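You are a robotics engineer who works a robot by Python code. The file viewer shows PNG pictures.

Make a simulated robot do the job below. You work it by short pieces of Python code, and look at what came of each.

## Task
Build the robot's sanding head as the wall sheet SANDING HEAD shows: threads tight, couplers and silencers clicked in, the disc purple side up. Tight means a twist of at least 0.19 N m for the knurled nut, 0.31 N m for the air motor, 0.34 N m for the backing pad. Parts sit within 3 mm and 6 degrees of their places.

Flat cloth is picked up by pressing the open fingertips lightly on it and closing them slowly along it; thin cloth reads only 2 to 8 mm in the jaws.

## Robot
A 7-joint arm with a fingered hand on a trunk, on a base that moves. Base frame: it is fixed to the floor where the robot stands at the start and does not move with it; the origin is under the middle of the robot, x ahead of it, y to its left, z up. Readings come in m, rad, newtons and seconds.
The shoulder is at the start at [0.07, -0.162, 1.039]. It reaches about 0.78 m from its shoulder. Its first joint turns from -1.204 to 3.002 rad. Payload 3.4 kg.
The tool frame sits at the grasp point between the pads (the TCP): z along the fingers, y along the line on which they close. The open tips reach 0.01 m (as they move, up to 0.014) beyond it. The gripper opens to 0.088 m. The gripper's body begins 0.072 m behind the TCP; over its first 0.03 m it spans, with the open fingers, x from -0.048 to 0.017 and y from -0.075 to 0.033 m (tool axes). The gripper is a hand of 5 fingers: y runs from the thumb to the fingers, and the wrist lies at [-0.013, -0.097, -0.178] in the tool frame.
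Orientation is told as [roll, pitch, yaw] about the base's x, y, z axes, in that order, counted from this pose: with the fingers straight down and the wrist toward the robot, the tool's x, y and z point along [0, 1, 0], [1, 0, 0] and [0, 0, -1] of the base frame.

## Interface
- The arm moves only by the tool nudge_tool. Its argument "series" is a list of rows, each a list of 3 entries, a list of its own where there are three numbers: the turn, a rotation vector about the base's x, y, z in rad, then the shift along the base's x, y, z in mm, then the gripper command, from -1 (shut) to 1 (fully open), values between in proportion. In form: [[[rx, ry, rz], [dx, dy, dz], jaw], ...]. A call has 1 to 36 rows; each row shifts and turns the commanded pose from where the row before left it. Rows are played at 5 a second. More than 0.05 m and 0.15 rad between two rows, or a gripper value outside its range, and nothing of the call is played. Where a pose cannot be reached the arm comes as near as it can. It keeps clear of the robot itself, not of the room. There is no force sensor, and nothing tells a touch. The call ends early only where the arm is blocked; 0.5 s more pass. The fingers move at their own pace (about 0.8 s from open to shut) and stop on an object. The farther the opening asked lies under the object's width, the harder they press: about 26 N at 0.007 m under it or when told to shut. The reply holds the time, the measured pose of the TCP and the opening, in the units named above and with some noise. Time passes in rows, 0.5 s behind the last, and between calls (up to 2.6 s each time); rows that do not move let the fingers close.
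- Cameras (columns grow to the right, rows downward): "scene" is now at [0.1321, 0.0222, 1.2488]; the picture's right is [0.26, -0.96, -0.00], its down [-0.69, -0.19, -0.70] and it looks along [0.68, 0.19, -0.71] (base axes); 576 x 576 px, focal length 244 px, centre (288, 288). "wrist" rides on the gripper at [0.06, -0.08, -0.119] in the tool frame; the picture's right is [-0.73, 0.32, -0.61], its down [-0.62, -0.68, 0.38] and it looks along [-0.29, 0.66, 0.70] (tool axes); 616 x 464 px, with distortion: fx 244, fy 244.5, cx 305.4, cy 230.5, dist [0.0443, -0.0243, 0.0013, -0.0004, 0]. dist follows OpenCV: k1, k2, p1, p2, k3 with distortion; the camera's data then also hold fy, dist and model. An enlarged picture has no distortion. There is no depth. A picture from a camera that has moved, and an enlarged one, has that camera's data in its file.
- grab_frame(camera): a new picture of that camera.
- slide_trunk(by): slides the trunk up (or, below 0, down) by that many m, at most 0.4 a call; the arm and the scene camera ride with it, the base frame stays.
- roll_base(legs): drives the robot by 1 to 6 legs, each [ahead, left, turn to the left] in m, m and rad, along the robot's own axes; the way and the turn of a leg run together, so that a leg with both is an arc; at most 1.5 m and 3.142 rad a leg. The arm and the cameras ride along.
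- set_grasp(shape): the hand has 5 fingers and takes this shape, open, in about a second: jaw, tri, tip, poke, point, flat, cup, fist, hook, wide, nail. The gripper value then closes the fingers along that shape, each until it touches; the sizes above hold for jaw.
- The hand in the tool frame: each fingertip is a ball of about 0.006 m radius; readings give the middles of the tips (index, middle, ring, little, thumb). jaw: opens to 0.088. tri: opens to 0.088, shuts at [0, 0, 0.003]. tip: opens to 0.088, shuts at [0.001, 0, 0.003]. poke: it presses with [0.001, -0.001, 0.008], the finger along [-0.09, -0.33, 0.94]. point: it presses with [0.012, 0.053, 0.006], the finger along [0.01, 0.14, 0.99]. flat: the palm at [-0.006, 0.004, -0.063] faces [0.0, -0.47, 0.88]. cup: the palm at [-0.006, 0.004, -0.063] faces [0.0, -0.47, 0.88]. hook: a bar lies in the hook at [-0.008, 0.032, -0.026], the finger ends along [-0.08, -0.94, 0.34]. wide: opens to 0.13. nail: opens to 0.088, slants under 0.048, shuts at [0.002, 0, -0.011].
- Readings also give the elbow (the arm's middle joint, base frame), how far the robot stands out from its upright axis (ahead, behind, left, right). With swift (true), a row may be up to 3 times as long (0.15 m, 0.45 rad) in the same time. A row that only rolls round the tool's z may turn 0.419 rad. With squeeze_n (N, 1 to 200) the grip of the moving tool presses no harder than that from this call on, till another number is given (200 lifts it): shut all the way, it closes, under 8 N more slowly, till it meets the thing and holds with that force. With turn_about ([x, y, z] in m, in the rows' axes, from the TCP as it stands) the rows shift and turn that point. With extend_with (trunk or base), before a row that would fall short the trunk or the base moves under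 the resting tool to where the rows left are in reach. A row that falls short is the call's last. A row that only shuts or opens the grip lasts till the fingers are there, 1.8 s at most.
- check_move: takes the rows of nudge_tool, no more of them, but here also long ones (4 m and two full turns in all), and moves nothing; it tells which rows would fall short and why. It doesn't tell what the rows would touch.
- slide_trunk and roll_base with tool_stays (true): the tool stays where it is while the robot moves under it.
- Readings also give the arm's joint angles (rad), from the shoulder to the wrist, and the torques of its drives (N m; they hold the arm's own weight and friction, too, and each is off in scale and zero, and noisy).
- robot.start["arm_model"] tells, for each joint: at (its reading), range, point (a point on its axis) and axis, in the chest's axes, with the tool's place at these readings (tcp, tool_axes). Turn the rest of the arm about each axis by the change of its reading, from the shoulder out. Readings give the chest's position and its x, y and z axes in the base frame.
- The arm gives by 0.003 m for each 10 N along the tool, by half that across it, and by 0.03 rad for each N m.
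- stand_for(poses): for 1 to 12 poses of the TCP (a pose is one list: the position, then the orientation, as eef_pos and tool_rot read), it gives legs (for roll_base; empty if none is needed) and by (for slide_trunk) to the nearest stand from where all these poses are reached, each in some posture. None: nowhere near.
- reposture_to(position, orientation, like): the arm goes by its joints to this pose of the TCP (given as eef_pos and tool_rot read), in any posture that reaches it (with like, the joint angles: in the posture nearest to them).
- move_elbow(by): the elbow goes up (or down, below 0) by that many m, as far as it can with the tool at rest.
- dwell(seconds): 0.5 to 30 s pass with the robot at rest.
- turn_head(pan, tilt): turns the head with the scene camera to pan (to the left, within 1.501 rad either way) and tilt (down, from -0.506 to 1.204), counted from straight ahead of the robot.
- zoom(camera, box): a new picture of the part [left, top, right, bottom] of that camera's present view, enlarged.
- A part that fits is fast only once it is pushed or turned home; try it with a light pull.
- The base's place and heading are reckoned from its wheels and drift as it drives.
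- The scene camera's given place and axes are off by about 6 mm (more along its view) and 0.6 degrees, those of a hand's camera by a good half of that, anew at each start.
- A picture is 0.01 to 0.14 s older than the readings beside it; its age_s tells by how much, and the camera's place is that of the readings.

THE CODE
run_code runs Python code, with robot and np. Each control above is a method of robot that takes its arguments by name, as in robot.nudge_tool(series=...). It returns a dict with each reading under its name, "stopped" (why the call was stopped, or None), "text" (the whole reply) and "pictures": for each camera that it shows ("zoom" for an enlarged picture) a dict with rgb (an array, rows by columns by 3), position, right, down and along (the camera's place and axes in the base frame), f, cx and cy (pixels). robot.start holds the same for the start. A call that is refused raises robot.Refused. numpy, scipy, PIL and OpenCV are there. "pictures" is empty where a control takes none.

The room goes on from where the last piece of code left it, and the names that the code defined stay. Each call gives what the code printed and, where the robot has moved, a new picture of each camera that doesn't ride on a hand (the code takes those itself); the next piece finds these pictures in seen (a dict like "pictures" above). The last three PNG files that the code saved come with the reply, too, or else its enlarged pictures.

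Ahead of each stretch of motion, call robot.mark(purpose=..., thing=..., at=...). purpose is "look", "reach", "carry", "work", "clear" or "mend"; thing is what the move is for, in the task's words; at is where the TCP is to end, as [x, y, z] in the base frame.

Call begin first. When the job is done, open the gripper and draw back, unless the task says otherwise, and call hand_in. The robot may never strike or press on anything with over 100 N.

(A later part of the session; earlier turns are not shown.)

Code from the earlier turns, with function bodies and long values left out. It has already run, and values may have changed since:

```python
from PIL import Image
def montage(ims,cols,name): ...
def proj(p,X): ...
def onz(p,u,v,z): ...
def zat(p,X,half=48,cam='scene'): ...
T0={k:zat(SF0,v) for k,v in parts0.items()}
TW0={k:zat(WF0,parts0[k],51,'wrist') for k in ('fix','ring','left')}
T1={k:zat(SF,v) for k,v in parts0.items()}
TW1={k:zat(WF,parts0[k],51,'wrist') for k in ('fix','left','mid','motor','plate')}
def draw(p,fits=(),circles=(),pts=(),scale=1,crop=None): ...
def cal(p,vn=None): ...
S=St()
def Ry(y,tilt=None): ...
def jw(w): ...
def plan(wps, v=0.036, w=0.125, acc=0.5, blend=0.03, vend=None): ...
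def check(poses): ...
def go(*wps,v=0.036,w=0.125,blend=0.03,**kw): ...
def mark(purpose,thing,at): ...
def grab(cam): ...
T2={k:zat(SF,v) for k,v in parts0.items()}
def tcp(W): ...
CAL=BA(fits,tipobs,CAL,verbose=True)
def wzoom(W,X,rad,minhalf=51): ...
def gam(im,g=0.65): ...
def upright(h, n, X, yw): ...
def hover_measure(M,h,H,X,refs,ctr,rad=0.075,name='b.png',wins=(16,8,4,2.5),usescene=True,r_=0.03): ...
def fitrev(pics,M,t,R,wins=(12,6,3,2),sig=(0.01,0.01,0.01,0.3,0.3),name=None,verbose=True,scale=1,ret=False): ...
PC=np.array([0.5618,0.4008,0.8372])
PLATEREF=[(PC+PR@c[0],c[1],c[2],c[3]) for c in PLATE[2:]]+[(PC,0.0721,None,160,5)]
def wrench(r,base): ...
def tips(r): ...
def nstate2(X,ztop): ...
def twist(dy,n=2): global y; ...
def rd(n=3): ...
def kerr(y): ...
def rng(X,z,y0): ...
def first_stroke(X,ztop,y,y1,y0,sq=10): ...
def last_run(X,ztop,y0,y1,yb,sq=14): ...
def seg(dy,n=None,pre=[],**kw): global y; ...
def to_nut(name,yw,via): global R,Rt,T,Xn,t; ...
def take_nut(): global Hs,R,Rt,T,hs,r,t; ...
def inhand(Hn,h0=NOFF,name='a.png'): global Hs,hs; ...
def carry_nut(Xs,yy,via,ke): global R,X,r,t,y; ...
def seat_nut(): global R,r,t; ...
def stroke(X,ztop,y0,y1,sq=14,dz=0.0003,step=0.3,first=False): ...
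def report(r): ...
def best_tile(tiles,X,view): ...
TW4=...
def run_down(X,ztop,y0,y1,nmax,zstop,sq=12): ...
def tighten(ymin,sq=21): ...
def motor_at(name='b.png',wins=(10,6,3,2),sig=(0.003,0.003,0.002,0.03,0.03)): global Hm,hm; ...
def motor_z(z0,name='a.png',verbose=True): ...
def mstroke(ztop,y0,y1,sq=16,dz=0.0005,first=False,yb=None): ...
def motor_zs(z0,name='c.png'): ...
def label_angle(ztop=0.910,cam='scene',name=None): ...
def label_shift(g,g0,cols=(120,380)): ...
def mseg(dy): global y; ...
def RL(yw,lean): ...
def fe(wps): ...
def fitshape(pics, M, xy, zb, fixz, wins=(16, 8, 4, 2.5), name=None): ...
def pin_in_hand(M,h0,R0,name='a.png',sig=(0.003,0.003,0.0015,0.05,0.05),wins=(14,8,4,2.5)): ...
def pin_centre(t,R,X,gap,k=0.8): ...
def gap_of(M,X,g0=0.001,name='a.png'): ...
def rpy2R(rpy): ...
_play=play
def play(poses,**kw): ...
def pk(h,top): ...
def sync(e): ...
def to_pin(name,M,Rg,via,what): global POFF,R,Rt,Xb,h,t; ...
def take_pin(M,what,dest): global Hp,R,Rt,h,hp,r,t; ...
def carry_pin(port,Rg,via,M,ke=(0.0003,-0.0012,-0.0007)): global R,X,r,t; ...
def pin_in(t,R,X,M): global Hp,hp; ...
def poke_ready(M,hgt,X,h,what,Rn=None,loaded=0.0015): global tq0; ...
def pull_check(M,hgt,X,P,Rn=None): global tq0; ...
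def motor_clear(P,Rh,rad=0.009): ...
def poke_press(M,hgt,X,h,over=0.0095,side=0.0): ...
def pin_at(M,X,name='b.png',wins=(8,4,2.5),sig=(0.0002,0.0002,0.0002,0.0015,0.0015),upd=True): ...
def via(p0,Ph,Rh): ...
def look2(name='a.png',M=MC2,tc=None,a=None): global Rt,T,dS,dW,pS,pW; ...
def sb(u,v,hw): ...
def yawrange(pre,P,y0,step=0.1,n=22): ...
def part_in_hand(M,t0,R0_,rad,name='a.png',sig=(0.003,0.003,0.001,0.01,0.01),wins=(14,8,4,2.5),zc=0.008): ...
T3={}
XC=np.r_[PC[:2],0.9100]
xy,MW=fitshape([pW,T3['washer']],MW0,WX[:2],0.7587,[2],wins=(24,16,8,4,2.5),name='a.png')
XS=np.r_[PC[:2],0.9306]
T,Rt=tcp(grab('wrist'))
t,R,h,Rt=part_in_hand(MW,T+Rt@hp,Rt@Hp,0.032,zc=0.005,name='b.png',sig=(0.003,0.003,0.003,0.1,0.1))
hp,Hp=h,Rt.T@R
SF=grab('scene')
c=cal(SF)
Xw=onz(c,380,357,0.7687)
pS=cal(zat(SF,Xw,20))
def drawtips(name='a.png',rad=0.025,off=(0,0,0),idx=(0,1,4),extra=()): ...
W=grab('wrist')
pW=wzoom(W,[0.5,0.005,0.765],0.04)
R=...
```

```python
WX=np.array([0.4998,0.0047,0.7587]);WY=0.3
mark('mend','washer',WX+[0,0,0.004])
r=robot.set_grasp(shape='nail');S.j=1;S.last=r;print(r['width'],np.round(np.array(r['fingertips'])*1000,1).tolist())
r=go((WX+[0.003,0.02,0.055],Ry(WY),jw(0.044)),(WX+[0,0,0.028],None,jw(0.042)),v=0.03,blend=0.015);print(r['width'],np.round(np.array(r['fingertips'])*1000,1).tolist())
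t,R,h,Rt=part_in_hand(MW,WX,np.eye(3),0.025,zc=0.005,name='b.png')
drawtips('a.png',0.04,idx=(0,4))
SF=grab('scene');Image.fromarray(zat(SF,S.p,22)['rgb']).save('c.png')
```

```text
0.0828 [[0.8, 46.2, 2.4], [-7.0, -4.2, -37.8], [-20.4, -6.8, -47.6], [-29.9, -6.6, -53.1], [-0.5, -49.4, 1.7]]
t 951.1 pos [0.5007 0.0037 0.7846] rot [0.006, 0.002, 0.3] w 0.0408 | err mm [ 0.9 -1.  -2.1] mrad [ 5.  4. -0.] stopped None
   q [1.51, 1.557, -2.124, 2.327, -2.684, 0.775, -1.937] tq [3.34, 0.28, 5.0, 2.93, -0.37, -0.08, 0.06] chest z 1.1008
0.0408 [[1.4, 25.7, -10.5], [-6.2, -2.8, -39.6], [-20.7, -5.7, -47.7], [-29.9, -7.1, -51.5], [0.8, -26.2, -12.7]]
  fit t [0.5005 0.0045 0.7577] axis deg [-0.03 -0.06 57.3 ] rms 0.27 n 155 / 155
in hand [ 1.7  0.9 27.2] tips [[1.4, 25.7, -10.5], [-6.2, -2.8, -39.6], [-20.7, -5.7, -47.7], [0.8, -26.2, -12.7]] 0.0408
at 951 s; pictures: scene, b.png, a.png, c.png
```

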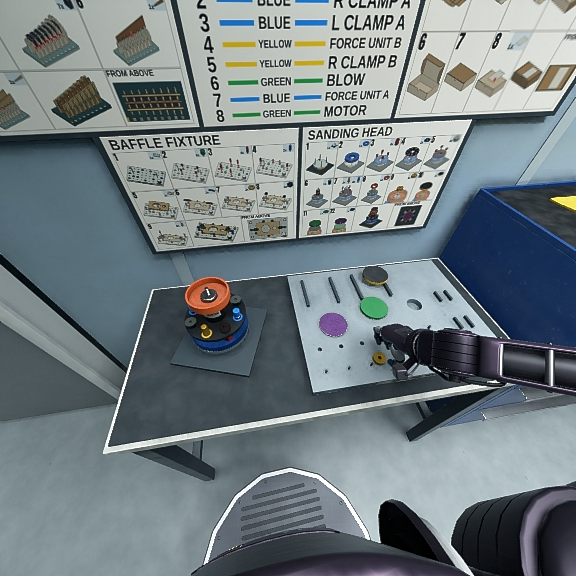

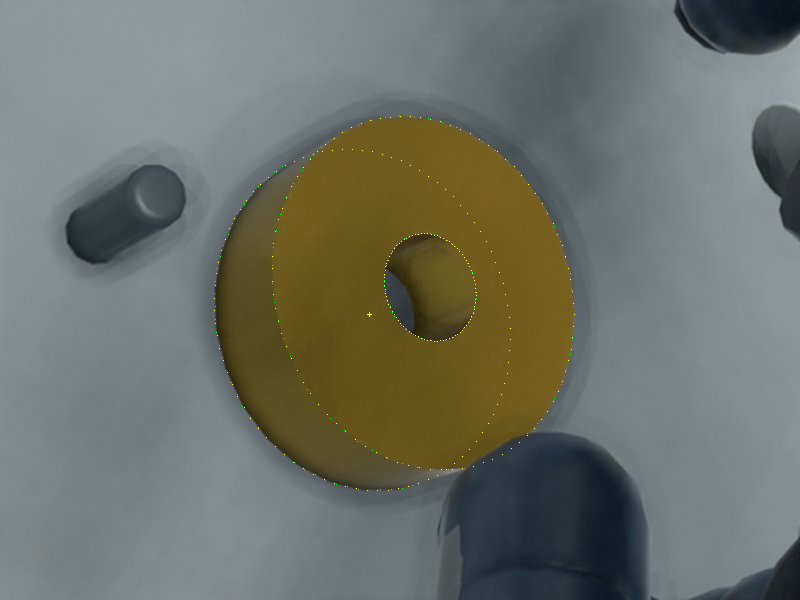

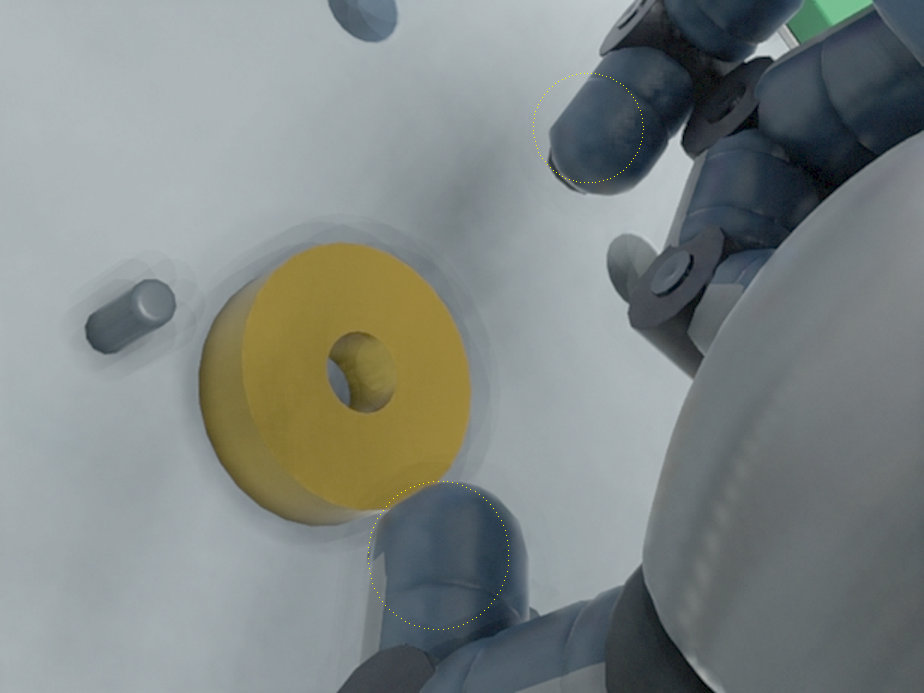

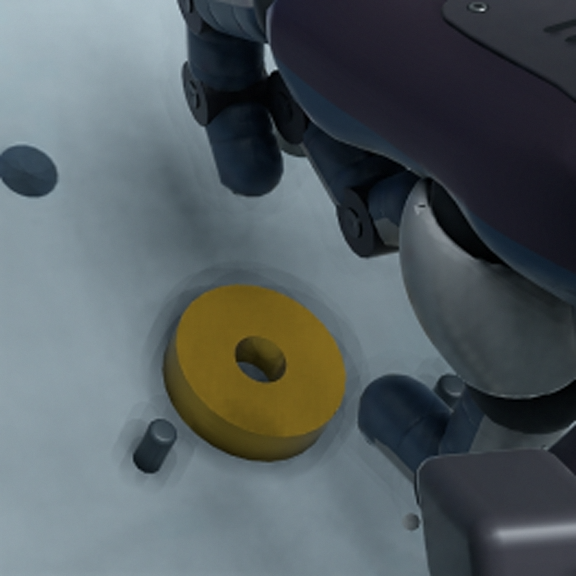

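```python
P=S.p+Rt@(h-np.array([0.0012,-0.0003,-0.0055]))
tq0=S.last['joint torques']
r=go((P+[0,0,0.010],),(P,),v=0.008,blend=0.002)
t,R,h,Rt=part_in_hand(MW,t,np.eye(3),0.03,zc=0.005,name='b.png');print(wrench(r,tq0))
SF=grab('scene');Image.fromarray(zat(SF,WX+[0,0,0.01],18)['rgb']).save('c.png')
```

```text
Traceback (most recent call last):
  File "code268", line 3, in <module>
    r=go((P+[0,0,0.010],),(P,),v=0.008,blend=0.002)
  File "code20", line 73, in go
    def go(*wps,v=0.036,w=0.125,blend=0.03,**kw): return play(plan(wps,v=v,w=w,blend=blend),**kw)
                                                         ~~~~^^^^^^^^^^^^^^^^^^^^^^^^^^^^^^^^^^^^
  File "code191", line 6, in play
    assert all(0.755<p_[2]<1.08 and 0.44<p_[0]<0.85 for p_,_,_ in poses),'outside the work space'
           ~~~^^^^^^^^^^^^^^^^^^^^^^^^^^^^^^^^^^^^^^^^^^^^^^^^^^^^^^^^^^
AssertionError: outside the work space
at 951 s; pictures: none, as the robot has not moved
```

```python
def play(poses,**kw):
    Re=poses[-1][1];assert Re[2,2]<-0.8 and abs(np.linalg.det(Re)-1)<1e-3,'hand would not point down'
    zmin=0.750 if S.last['shape']=='nail' else 0.755
    assert all(zmin<p_[2]<1.08 and 0.44<p_[0]<0.85 for p_,_,_ in poses),'outside the work space'
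    return _play(poses,**kw)
print(P)
r=go((P+[0,0,0.010],),(P,),v=0.008,blend=0.002)
t,R,h,Rt=part_in_hand(MW,t,np.eye(3),0.03,zc=0.005,name='b.png');print(wrench(r,tq0))
SF=grab('scene');Image.fromarray(zat(SF,WX+[0,0,0.01],18)['rgb']).save('c.png')
```

```text
[0.5007 0.0057 0.754 ]
t 952.7 pos [0.5014 0.0045 0.754 ] rot [0.006, 0.0, 0.3] w 0.043 | err mm [ 0.7 -1.2 -0. ] mrad [ 6.  2. -0.] stopped None
   q [1.422, 1.485, -2.159, 2.257, -2.854, 0.726, -1.782] tq [3.09, 1.21, 4.11, 1.39, -0.24, -0.1, -0.11] chest z 1.1009
  fit t [0.5017 0.0055 0.7576] axis deg [-0.11 -0.02 57.3 ] rms 0.34 n 146 / 150
in hand [ 0.9  0.5 -4.2] tips [[0.6, 27.2, -11.0], [-6.2, -2.8, -39.6], [-20.8, -5.6, -46.2], [-0.3, -27.7, -11.2]] 0.043
(array([-0.6, -0.3,  2.4]), np.float64(-0.16))
at 953 s; pictures: scene, b.png, c.png
```

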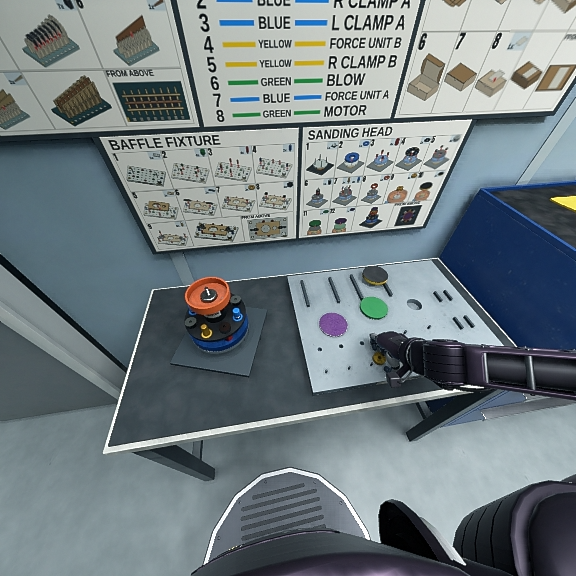

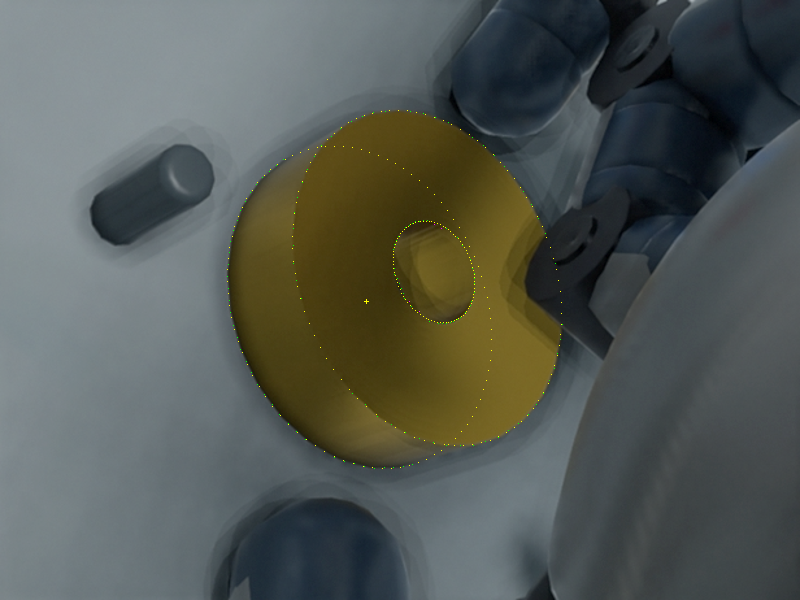

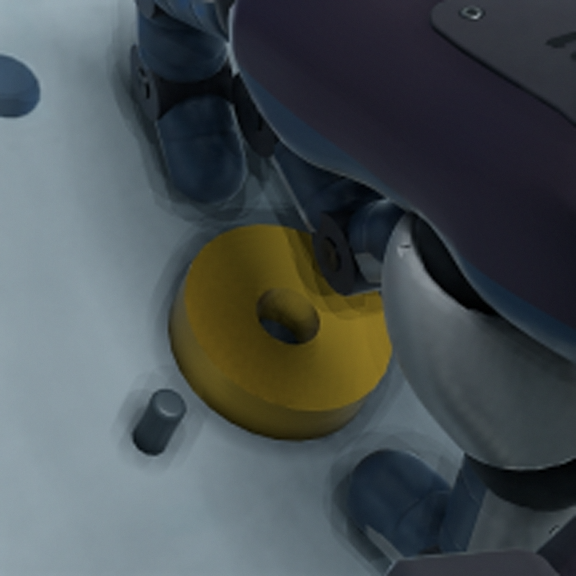

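```python
r=play([(S.p,S.R,-1)],squeeze_n=5)
t,R,h,Rt=part_in_hand(MW,t,np.eye(3),0.03,zc=0.005,name='a.png',sig=(0.003,0.003,0.003,0.1,0.1))
```

```text
t 953.4 pos [0.5019 0.0045 0.754 ] rot [0.006, 0.0, 0.3] w 0.0301 | err mm [ 1.2 -1.2 -0. ] mrad [ 6.  2. -0.] stopped None
   q [1.421, 1.485, -2.157, 2.257, -2.855, 0.726, -1.78] tq [3.23, 2.23, 3.59, 2.22, -0.13, 0.0, -0.02] chest z 1.1009
  fit t [0.5005 0.0049 0.7578] axis deg [-0.07 -0.1  57.3 ] rms 0.33 n 135 / 140
in hand [ 0.9 -1.3 -4.5] tips [[2.3, 19.6, -10.2], [-6.2, -2.8, -39.6], [-20.8, -5.6, -46.2], [0.8, -22.1, -10.9]] 0.0301
at 954 s; pictures: scene, a.png
```

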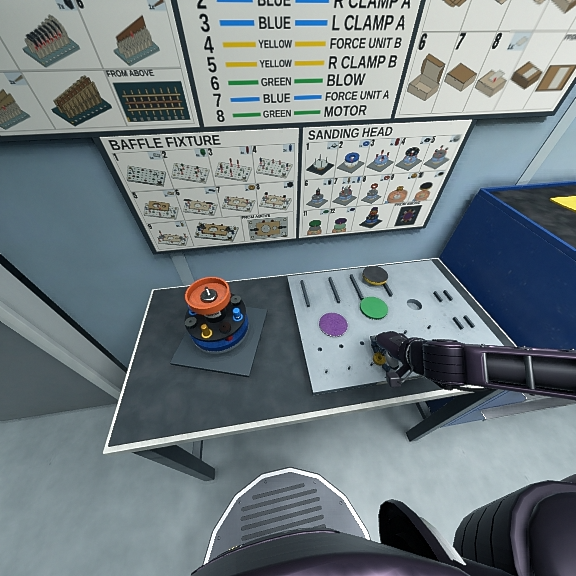

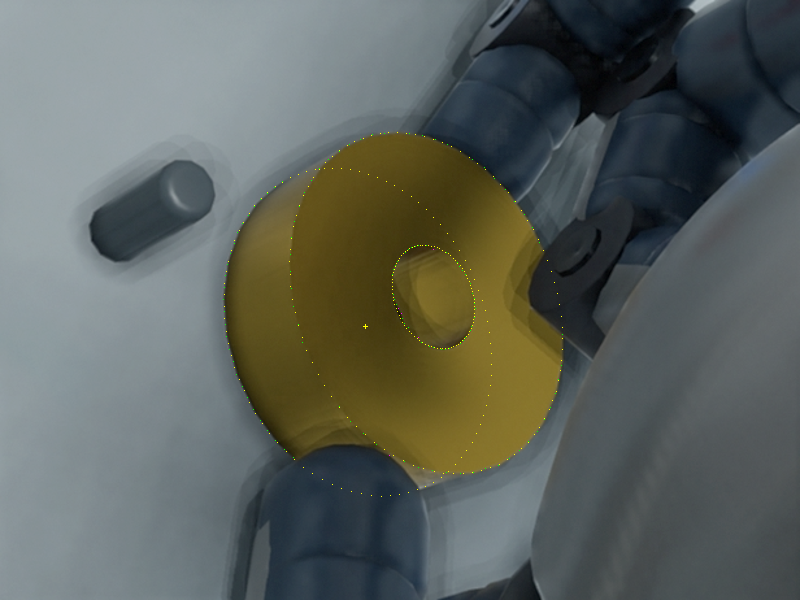

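```python
mark('carry','washer',np.r_[PC[:2],0.91])
r=play([(S.p,S.R,-1)]+plan([(S.p+[0,0,0.02],)],v=0.005))
t,R,h,Rt=part_in_hand(MW,t+[0,0,0.018],R,0.03,zc=0.005,name='a.png',sig=(0.003,0.003,0.003,0.15,0.15),wins=(24,14,8,4,2.5))
```

```text
t 955.5 pos [0.502  0.0041 0.7721] rot [0.006, 0.002, 0.3] w 0.0229 | err mm [ 1.3 -1.6 -1.9] mrad [ 5.  4. -0.] stopped None
   q [1.461, 1.527, -2.124, 2.3, -2.754, 0.756, -1.873] tq [3.86, 1.77, 5.51, 2.88, -0.32, -0.05, -0.05] chest z 1.1008
  fit t [0.5012 0.005  0.7768] axis deg [-0.43  0.5  57.29] rms 0.34 n 130 / 137
in hand [ 1.7 -0.6 -4.6] tips [[2.1, 17.2, -11.4], [-7.8, -3.4, -48.8], [-20.9, -5.0, -53.9], [1.5, -18.8, -10.7]] 0.0229
at 956 s; pictures: scene, a.png
```

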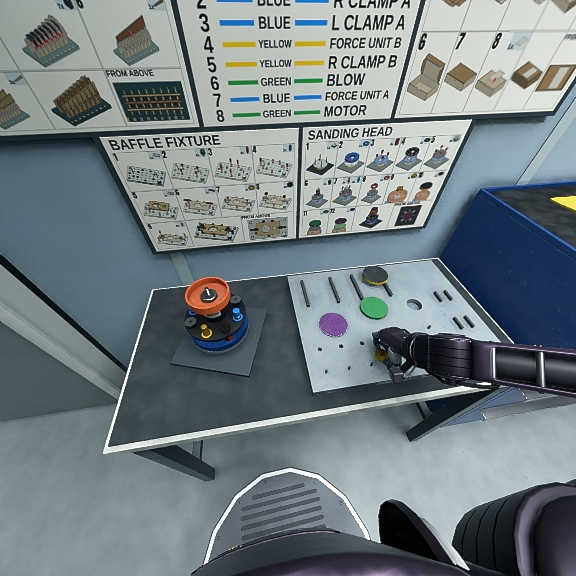

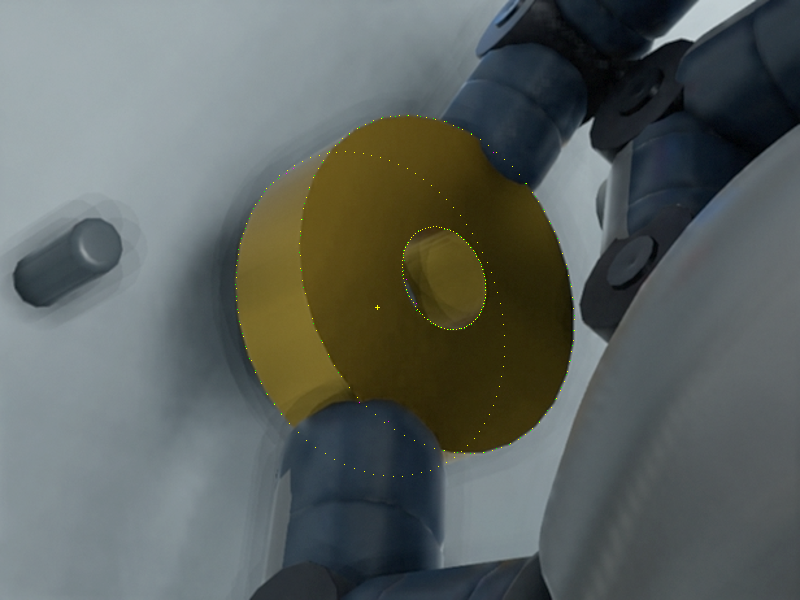

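```python
print(S.p,S.j,S.last['clock'],S.last['shape'],S.last['width'])
hp,Hp=h,Rt.T@R
r=go((S.p+[0.002,0.02,0.018],),([0.515,0.13,0.815],Ry(0.4)),v=0.017,blend=0.015)
T,Rt=tcp(grab('wrist'))
t,R,h,Rt=part_in_hand(MW,T+Rt@hp,Rt@Hp,0.03,zc=0.005,name='b.png',sig=(0.003,0.003,0.003,0.15,0.15))
```

```text
[0.5007 0.0057 0.774 ] -1.0 955.5 nail 0.0229
t 958.2 pos [0.5161 0.1299 0.8145] rot [0.003, -0.001, 0.398] w 0.0221 | err mm [ 1.1 -0.1 -0.5] mrad [ 3.  0. -2.] stopped None
   q [1.491, 1.138, -1.974, 2.381, -2.623, 1.082, -1.726] tq [6.29, 0.81, 5.6, 2.33, -0.48, -0.04, 0.04] chest z 1.1008
  fit t [0.5154 0.1298 0.8174] axis deg [-0.28  1.65 57.27] rms 0.3 n 137 / 138
in hand [ 1.3 -0.6 -3.9] tips [[2.1, 17.3, -10.0], [-6.5, -2.6, -48.6], [-21.0, -5.2, -52.7], [1.2, -19.0, -10.6]] 0.0221
at 958 s; pictures: scene, b.png
```

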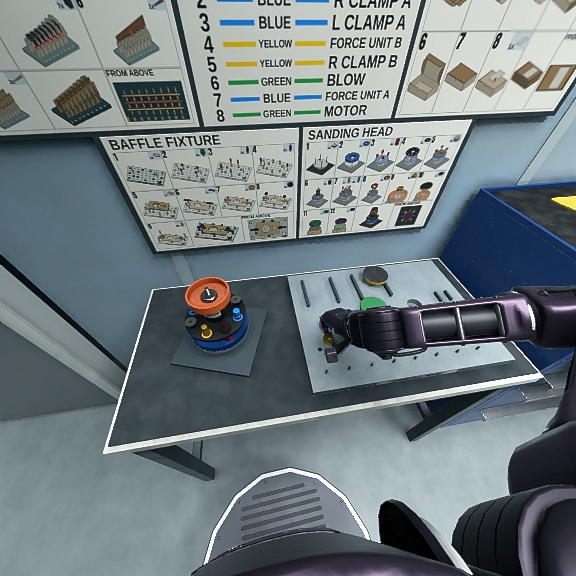

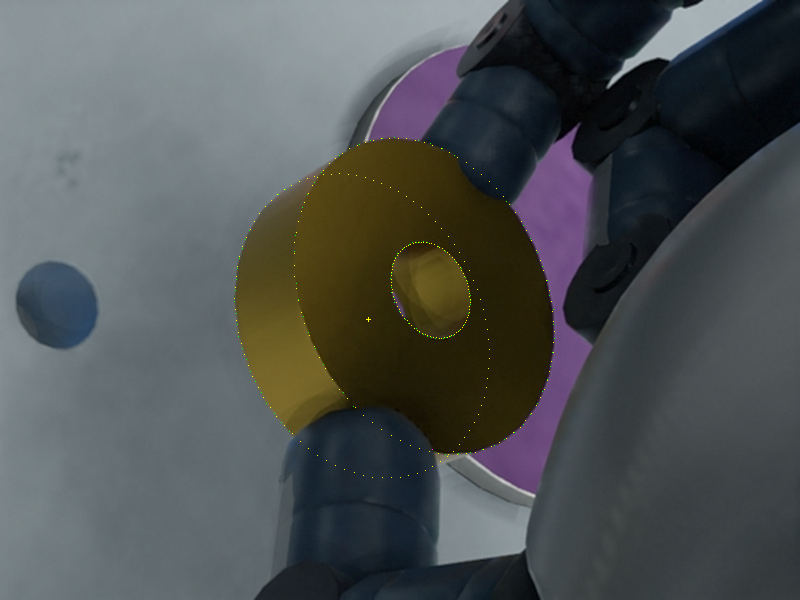

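```python
hp,Hp=h,Rt.T@R
Ph,Rh=upright(hp,Hp[:,2],XS+[0,0,0.005],0.65);Ph=Ph-np.array([0.0005,-0.0012,-0.0005])
wps=[([0.545,0.285,0.937],Ry(0.55)),(Ph+[0,-0.02,0.009],Rh),(Ph+[0,0,0.005],),(Ph,)]
pl=plan(wps,v=0.02,blend=0.02);print(len(pl),check(pl));print([(round(float(np.linalg.norm((p_+R_@hp)[:2]-PC[:2])),3),round(float((p_+R_@hp)[2]),3)) for p_,R_,_ in pl[-12:]])
r=play(pl)
t,R,h,H=hover_measure(MW,hp,Hp,XS,PLATEREF,PC,r_=0.028)
print((t-XS)*1000,h*1000,tips(r))
```

```text
19 None
[(0.165, 0.904), (0.149, 0.916), (0.133, 0.928), (0.118, 0.94), (0.098, 0.942), (0.079, 0.943), (0.059, 0.943), (0.039, 0.944), (0.02, 0.945), (0.005, 0.942), (0.001, 0.939), (0.001, 0.936)]
t 962.4 pos [0.5641 0.4008 0.93  ] rot [0.034, -0.012, 0.647] w 0.0216 | err mm [ 1.6 -0.6 -2.1] mrad [ 4. -0. -3.] stopped None
   q [1.71, 0.311, -1.714, 1.77, -2.061, 1.124, -1.923] tq [9.76, 0.61, 6.65, -0.25, -0.59, -0.14, 0.06] chest z 1.0985
  cam shifts mm: wrist [ 0.4 -0.6  0.7] scene [-0.7  0.2 -0. ]  true-cmd [ 1.1 -0.5 -1.2]
  fit t [0.5622 0.4014 0.935 ] axis deg [ 0.24 -0.09 57.3 ] rms 0.32 n 133 / 138
  fit t [0.5621 0.4014 0.935 ] axis deg [ 0.18  0.01 57.3 ] rms 0.44 n 221 / 229
[0.3497 0.5648 4.4284] [ 1.3802 -0.8167 -4.1022] [[2.1, 17.3, -10.0], [-6.5, -2.6, -48.6], [1.2, -19.0, -10.6]]
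at 962 s; pictures: scene, b.png
```

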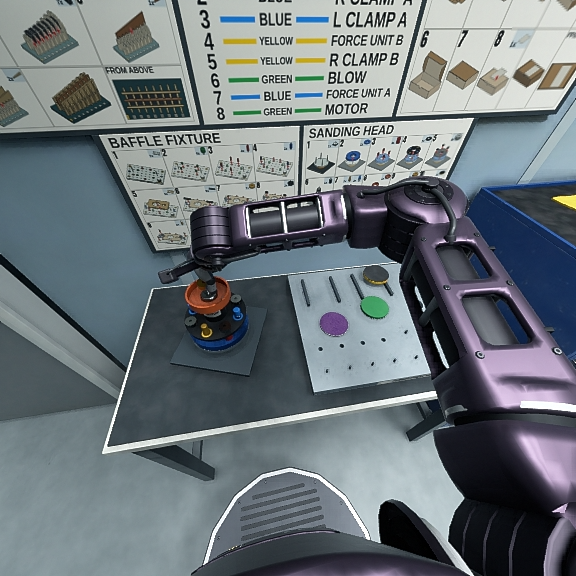

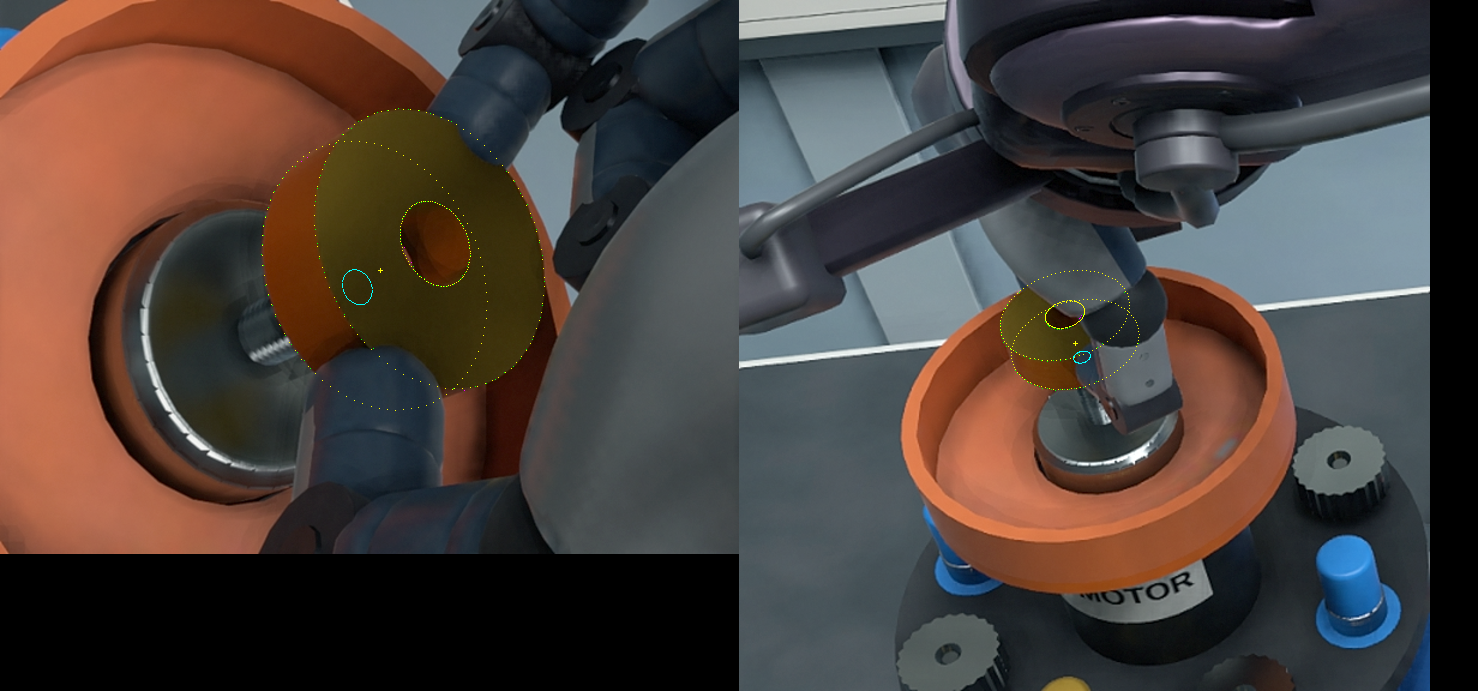

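```python
p0=S.p.copy();e=(t-XS)*[1,1,0]
r=go((p0-0.9*e+[0,0,-0.003],),(p0-0.9*e+[0,0,-0.0095],),v=0.003,blend=0.0005)
t,R,h2,H2=hover_measure(MW,h,H,XS,PLATEREF,PC,r_=0.028,wins=(20,12,8,4,2.5))
print((t-XS)*1000,h2*1000,tips(r))
```

```text
t 963.8 pos [0.5642 0.4    0.9208] rot [0.034, -0.012, 0.647] w 0.0215 | err mm [ 2.  -0.9 -1.8] mrad [ 4. -0. -3.] stopped None
   q [1.693, 0.314, -1.723, 1.773, -2.086, 1.115, -1.913] tq [9.5, 0.54, 6.7, 0.0, -0.55, -0.24, 0.08] chest z 1.0985
  cam shifts mm: wrist [-0.3  1.1  0.8] scene [-0.7  0.2 -0. ]  true-cmd [ 0.7 -0.7 -1.2]
  fit t [0.5615 0.4007 0.9255] axis deg [-0.11  0.14 57.3 ] rms 0.26 n 133 / 134
  fit t [0.5613 0.4007 0.9257] axis deg [-0.05  0.1  57.3 ] rms 0.39 n 221 / 227
[-0.4891 -0.1462 -4.8889] [ 1.4605 -0.936  -4.2693] [[2.1, 17.3, -10.0], [-6.5, -2.6, -48.6], [1.2, -19.0, -10.6]]
at 964 s; pictures: scene, b.png
```

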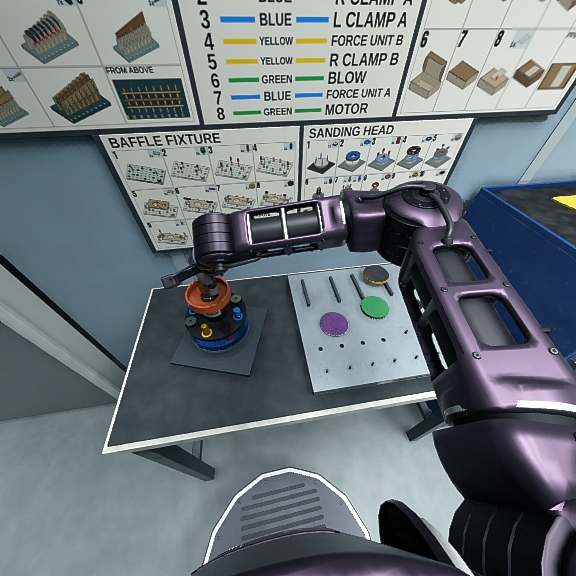

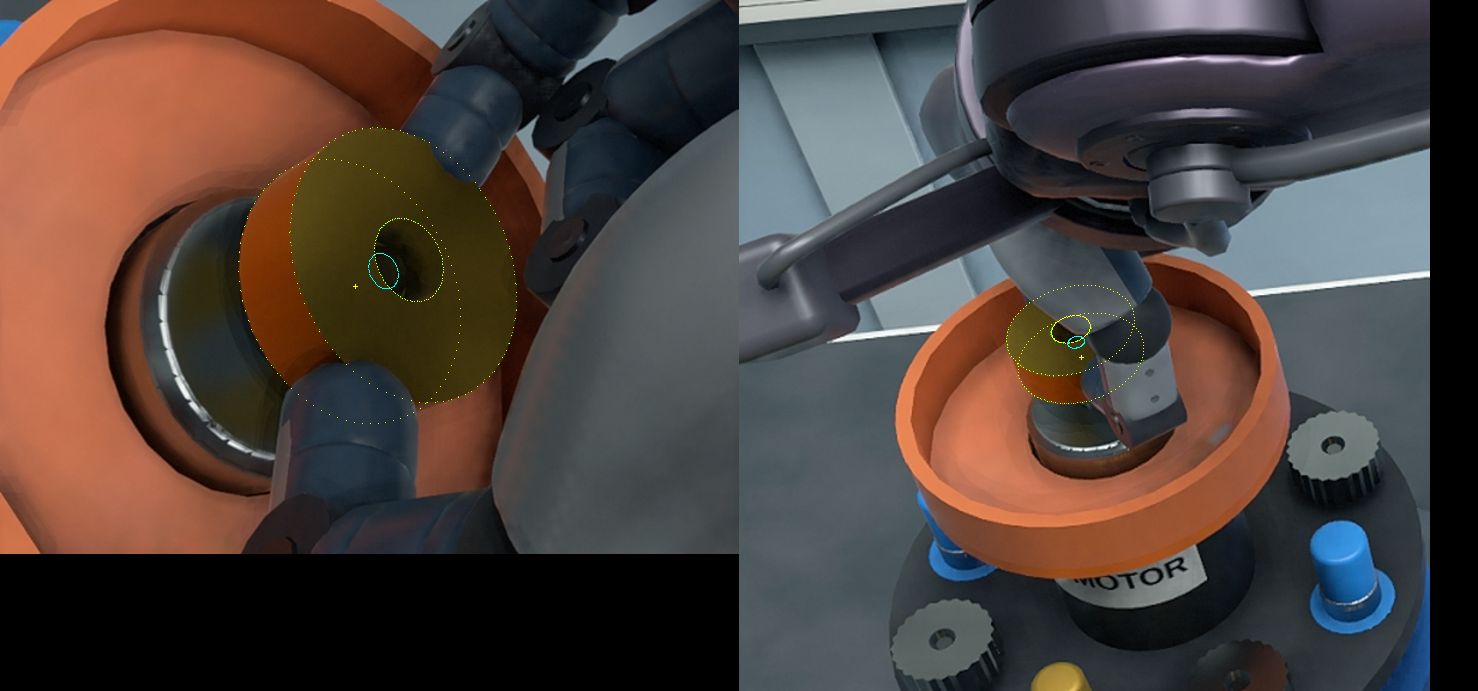

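```python
r=go((S.p+[0.0002,0,-0.0095],),v=0.004)
t,R,h2,H2=hover_measure(MW,h,H,XS,PLATEREF,PC,r_=0.028,wins=(12,8,4,2.5),name='a.png')
print((t-XC)*1000,h2*1000,tips(r))
if (t-XC)[2]<0.009:
    mark('clear','washer',S.p+[0,0,0.04]);r=play([(S.p,S.R,jw(0.039))]*2,nocheck=True)
    T,Rt=tcp(grab('wrist'))
    t,R,h3,H3=hover_measure(MW,h2+Rt.T@(XC-t),H,XS,PLATEREF,PC,r_=0.028,wins=(12,8,4,2.5),name='b.png');print((t-XC)*1000)
```

```text
t 965.2 pos [0.565  0.4002 0.9112] rot [0.034, -0.012, 0.647] w 0.0214 | err mm [ 2.6 -0.7 -1.9] mrad [ 4. -0. -3.] stopped None
   q [1.676, 0.311, -1.733, 1.77, -2.11, 1.105, -1.904] tq [9.63, -0.54, 6.84, -0.67, -0.48, -0.26, -0.03] chest z 1.0985
  cam shifts mm: wrist [-0.7 -0.2  1.1] scene [-0.7  0.2 -0. ]  true-cmd [ 1.2 -1.2 -1.4]
  fit t [0.562  0.4004 0.9156] axis deg [ 0.05 -0.99 57.29] rms 0.33 n 115 / 120
  fit t [0.5619 0.4004 0.9157] axis deg [ 0.06 -1.04 57.29] rms 0.64 n 175 / 194
[ 0.0695 -0.3916  5.7457] [ 1.7456 -0.9156 -4.0247] [[1.7, 16.1, -9.9], [-6.5, -2.6, -48.6], [1.8, -19.0, -10.9]]
t 966.7 pos [0.5649 0.4002 0.9114] rot [0.034, -0.012, 0.647] w 0.0406 | err mm [ 2.5 -0.7 -1.7] mrad [ 4. -0. -3.] stopped None
   q [1.676, 0.311, -1.733, 1.77, -2.108, 1.105, -1.904] tq [9.74, 0.13, 6.86, -0.11, -0.47, -0.17, -0.07] chest z 1.0986
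  cam shifts mm: wrist [-0.5 -0.1  1. ] scene [-0.7  0.1 -0. ]  true-cmd [ 1.2 -1.  -1.3]
  fit t [0.5626 0.4001 0.9091] axis deg [ 0.12 -0.1  57.3 ] rms 0.4 n 112 / 122
  fit t [0.5619 0.4001 0.9097] axis deg [ 0.6   0.04 57.29] rms 0.72 n 194 / 214
[ 0.0878 -0.7477 -0.2748]
at 967 s; pictures: scene, a.png, b.png
```

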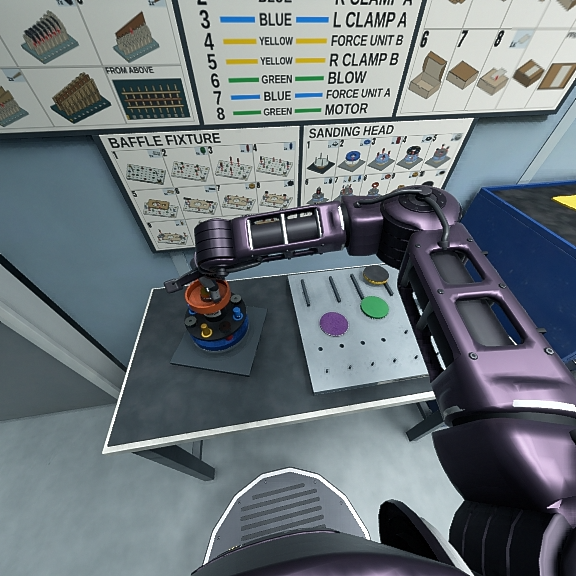

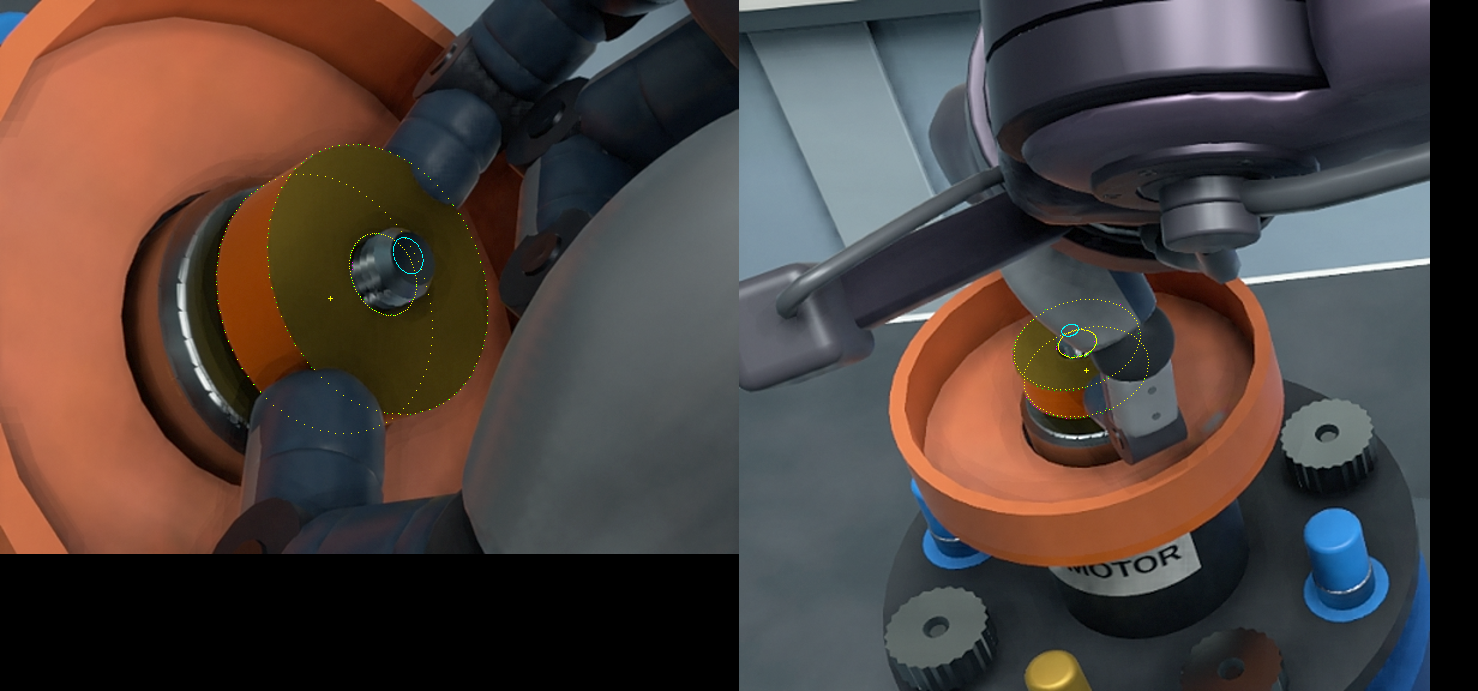

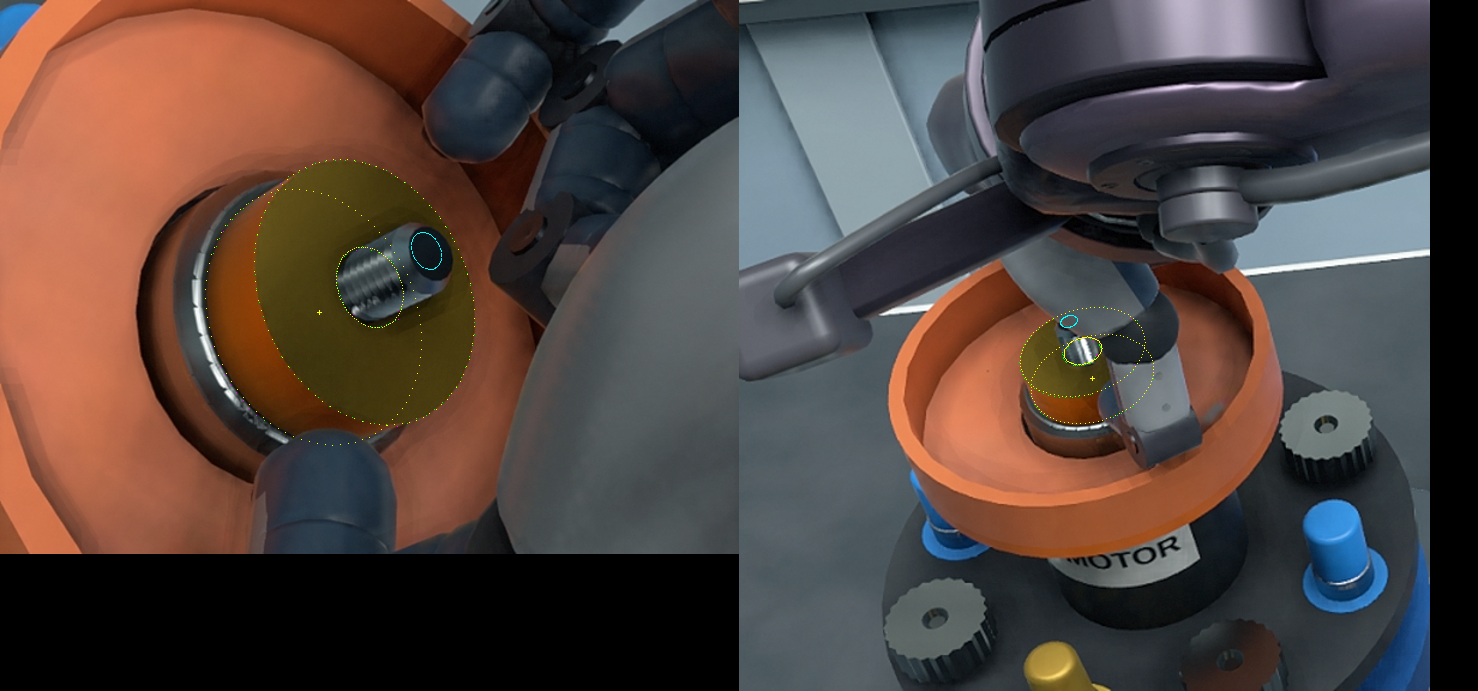

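```python
p=T3['pad'];PX=np.array(CAL['pad'][:3])
for uv in [(527,559),(561,556),(412,430),(452,402),(0,385),(2,350),(95,574),(128,574)]:print(uv,np.round(onz(p,*uv,0.7687)-PX,4))
SF=grab('scene');pS=cal(zat(SF,PX-[0,0,0.005],24))
tl=[pS,T3['pad'],TW4['pad']]
for k,(tiles,v) in dict(a=(T0,'S0'),b=(T1,'S1'),c=(T2,'S2'),d=(TW0,'W0'),e=(TW1,'W1')).items():
    try:
        o=best_tile(tiles,PX,v)
        if o:tl.append(o[0][1]);print(k,o[0][0],o[0][1]['position'])
    except Exception as e:print(k,e)
montage([gam(Image.fromarray(q['rgb']).resize((576,int(576*q['rgb'].shape[0]/q['rgb'].shape[1]))),0.6) for q in tl],3,'a.png')
```

```text
(527, 559) [-0.0653 -0.036  -0.0141]
(561, 556) [-0.0641 -0.0432 -0.0141]
(412, 430) [-0.0257 -0.0221 -0.0141]
(452, 402) [-0.0161 -0.0331 -0.0141]
(0, 385) [-0.0142  0.0642 -0.0141]
(2, 350) [-0.0023  0.0618 -0.0141]
(95, 574) [-0.0734  0.0541 -0.0141]
(128, 574) [-0.0731  0.0473 -0.0141]
a 228.11736401579253 [0.1362 0.0179 1.2482]
b 227.10213947146465 [0.2178 0.2143 1.2458]
c 227.03253073546222 [0.2187 0.2136 1.246 ]
d 28.49946741753365 [0.1886 0.2565 1.1996]
at 967 s; pictures: a.png
```

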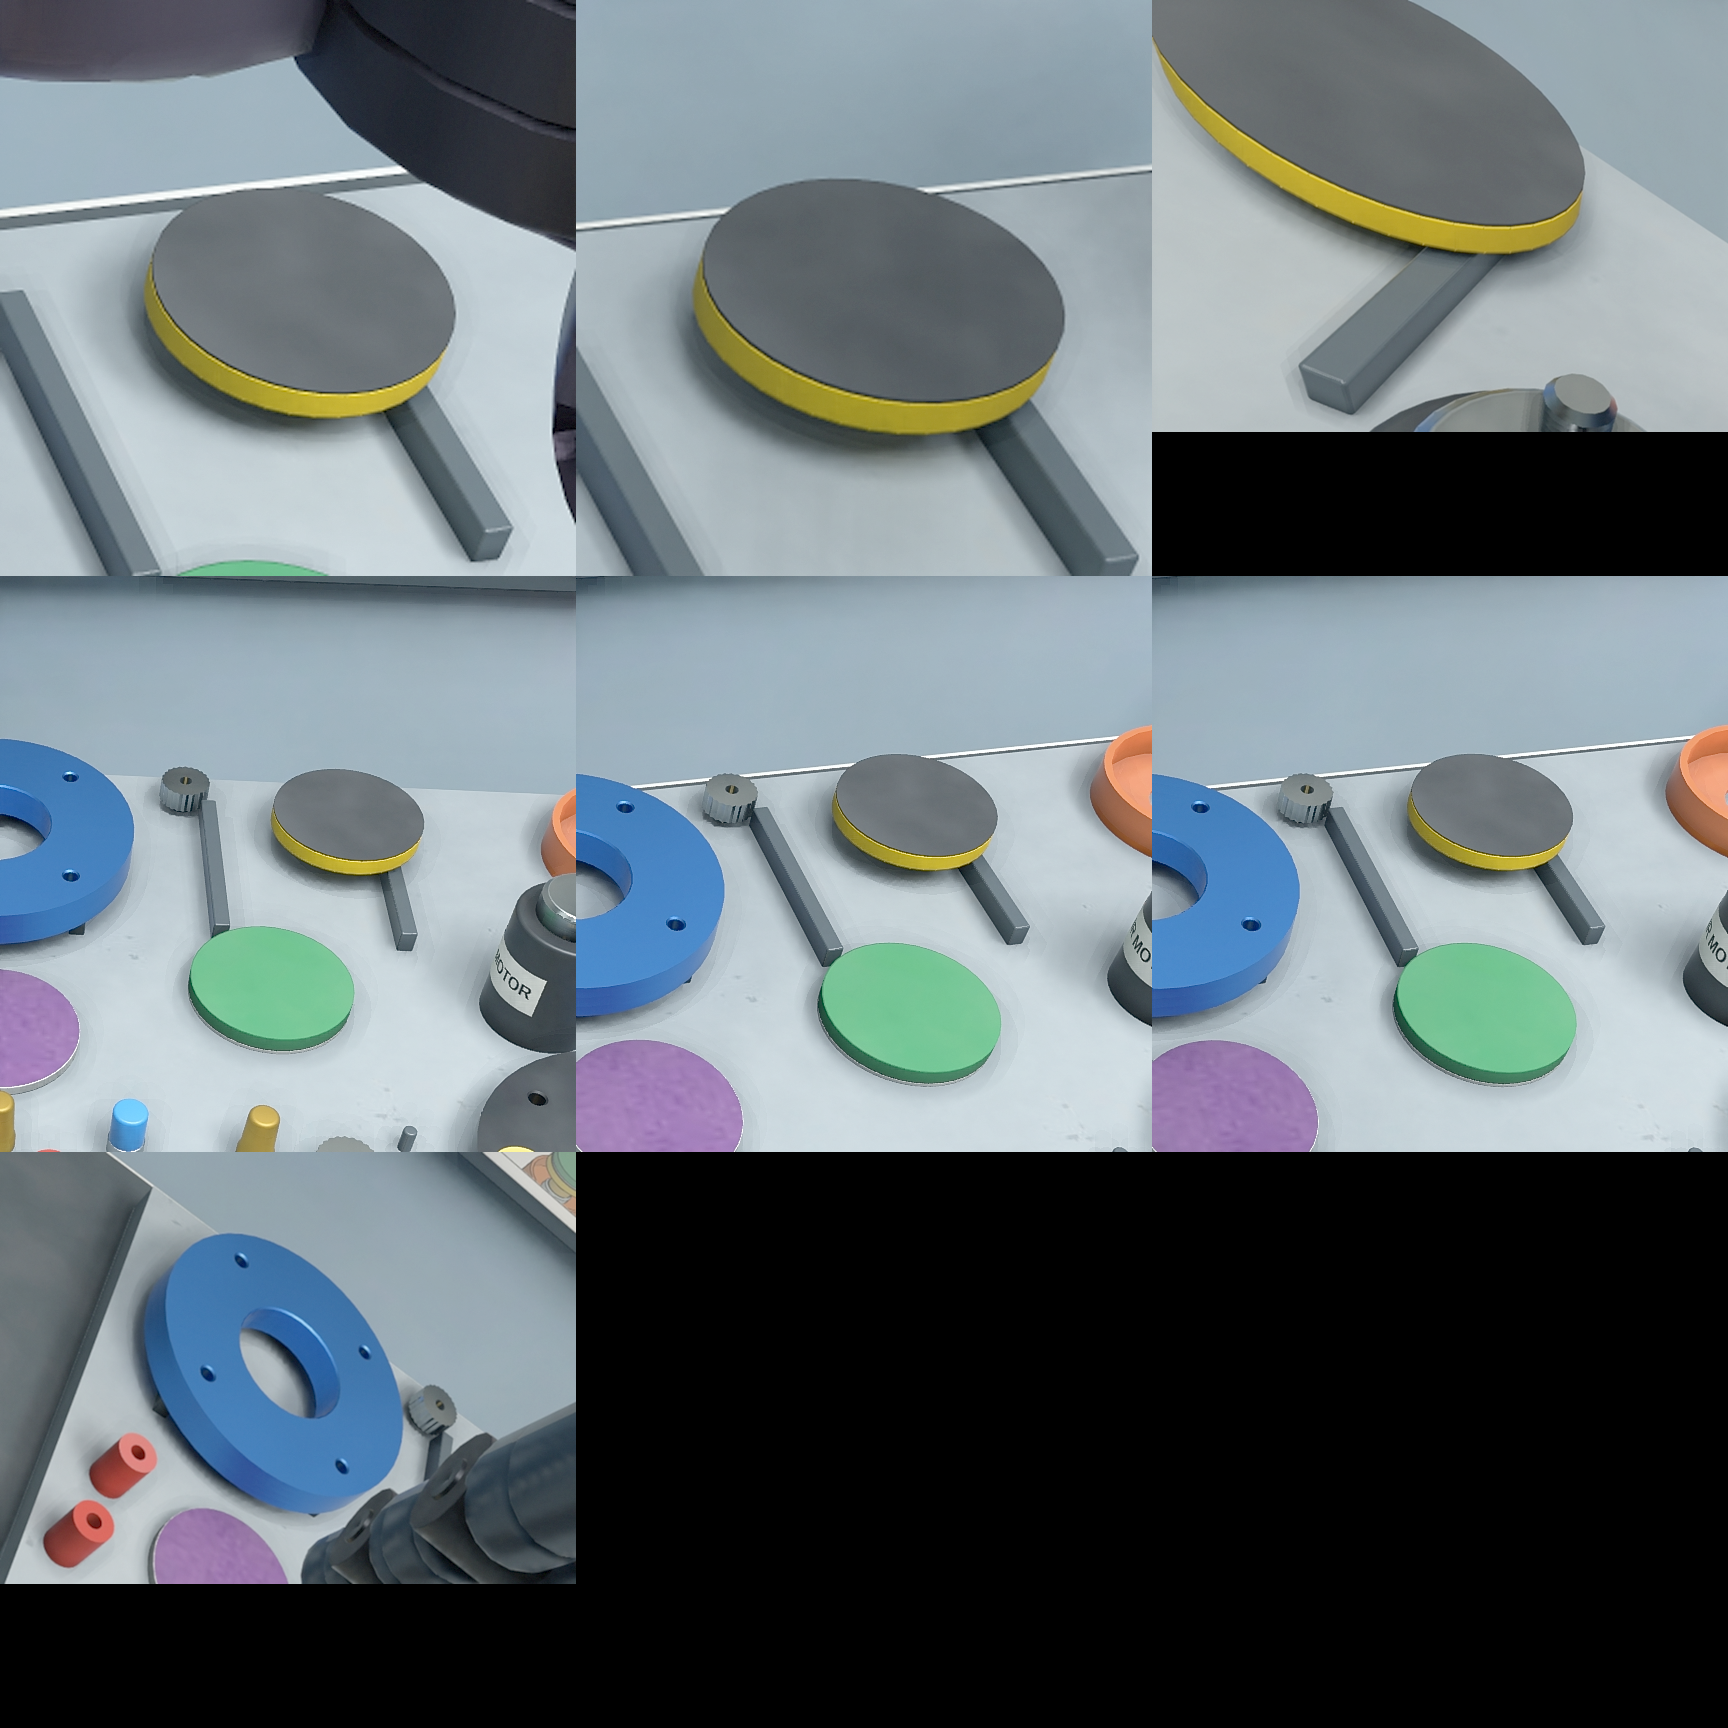

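```python
PY=-0.3;PB=np.r_[PX[:2],0.7587]
Gp=PX+[0,0,-0.0065+0.002]
mark('reach','backing pad',Gp)
wps=[(S.p+[0,0,0.04],),([0.60,0.30,0.955],Ry(0.45),jw(0.045)),(Gp+[-0.03,0.07,0.085],Ry(PY+0.05),1),(Gp+[0,0,0.042],Ry(PY))]
pl=plan(wps,v=0.04,blend=0.02);print(len(pl),check(pl));print(np.round([p_ for p_,_,_ in pl[:5]],3))
r=play(pl)
r=robot.set_grasp(shape='tri');S.j=1;S.last=r
MP0=[('c',0.024,0.038,None,'all'),('c',0.0156,0.038,None,'near')]
W=grab('wrist');pW=wzoom(W,PB+[0,0,0.016],0.05)
xy,MP=fitshape([pW,T3['pad']],MP0,PB[:2],0.7587,[0],wins=(16,8,4,2.5),name='a.png')
SF=grab('scene');pF=cal(zat(SF,PC+[0,0,0.06],36));Image.fromarray(pF['rgb']).save('b.png')
```

```text
17 None
[[0.562 0.401 0.923]
 [0.564 0.397 0.947]
 [0.575 0.367 0.954]
 [0.589 0.331 0.954]
 [0.603 0.295 0.953]]
t 971.1 pos [ 0.7763 -0.0375  0.8197] rot [-0.004, 0.002, -0.301] w 0.0828 | err mm [ 1.  -1.4 -0.6] mrad [-3.  3. -1.] stopped None
   q [1.48, 0.899, -1.815, 1.145, -2.084, 0.864, -2.065] tq [9.43, 1.38, 5.7, -0.09, -0.36, -0.15, -0.01] chest z 1.1019
rms 0.67 [array([ 0.7765, -0.0367]), array([ 0.7797, -0.038 ])]
[['c', 0.024, 0.03823, None, 'all'], ['c', 0.00834, 0.03641, None, 'near']]
at 972 s; pictures: scene, a.png, b.png
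```

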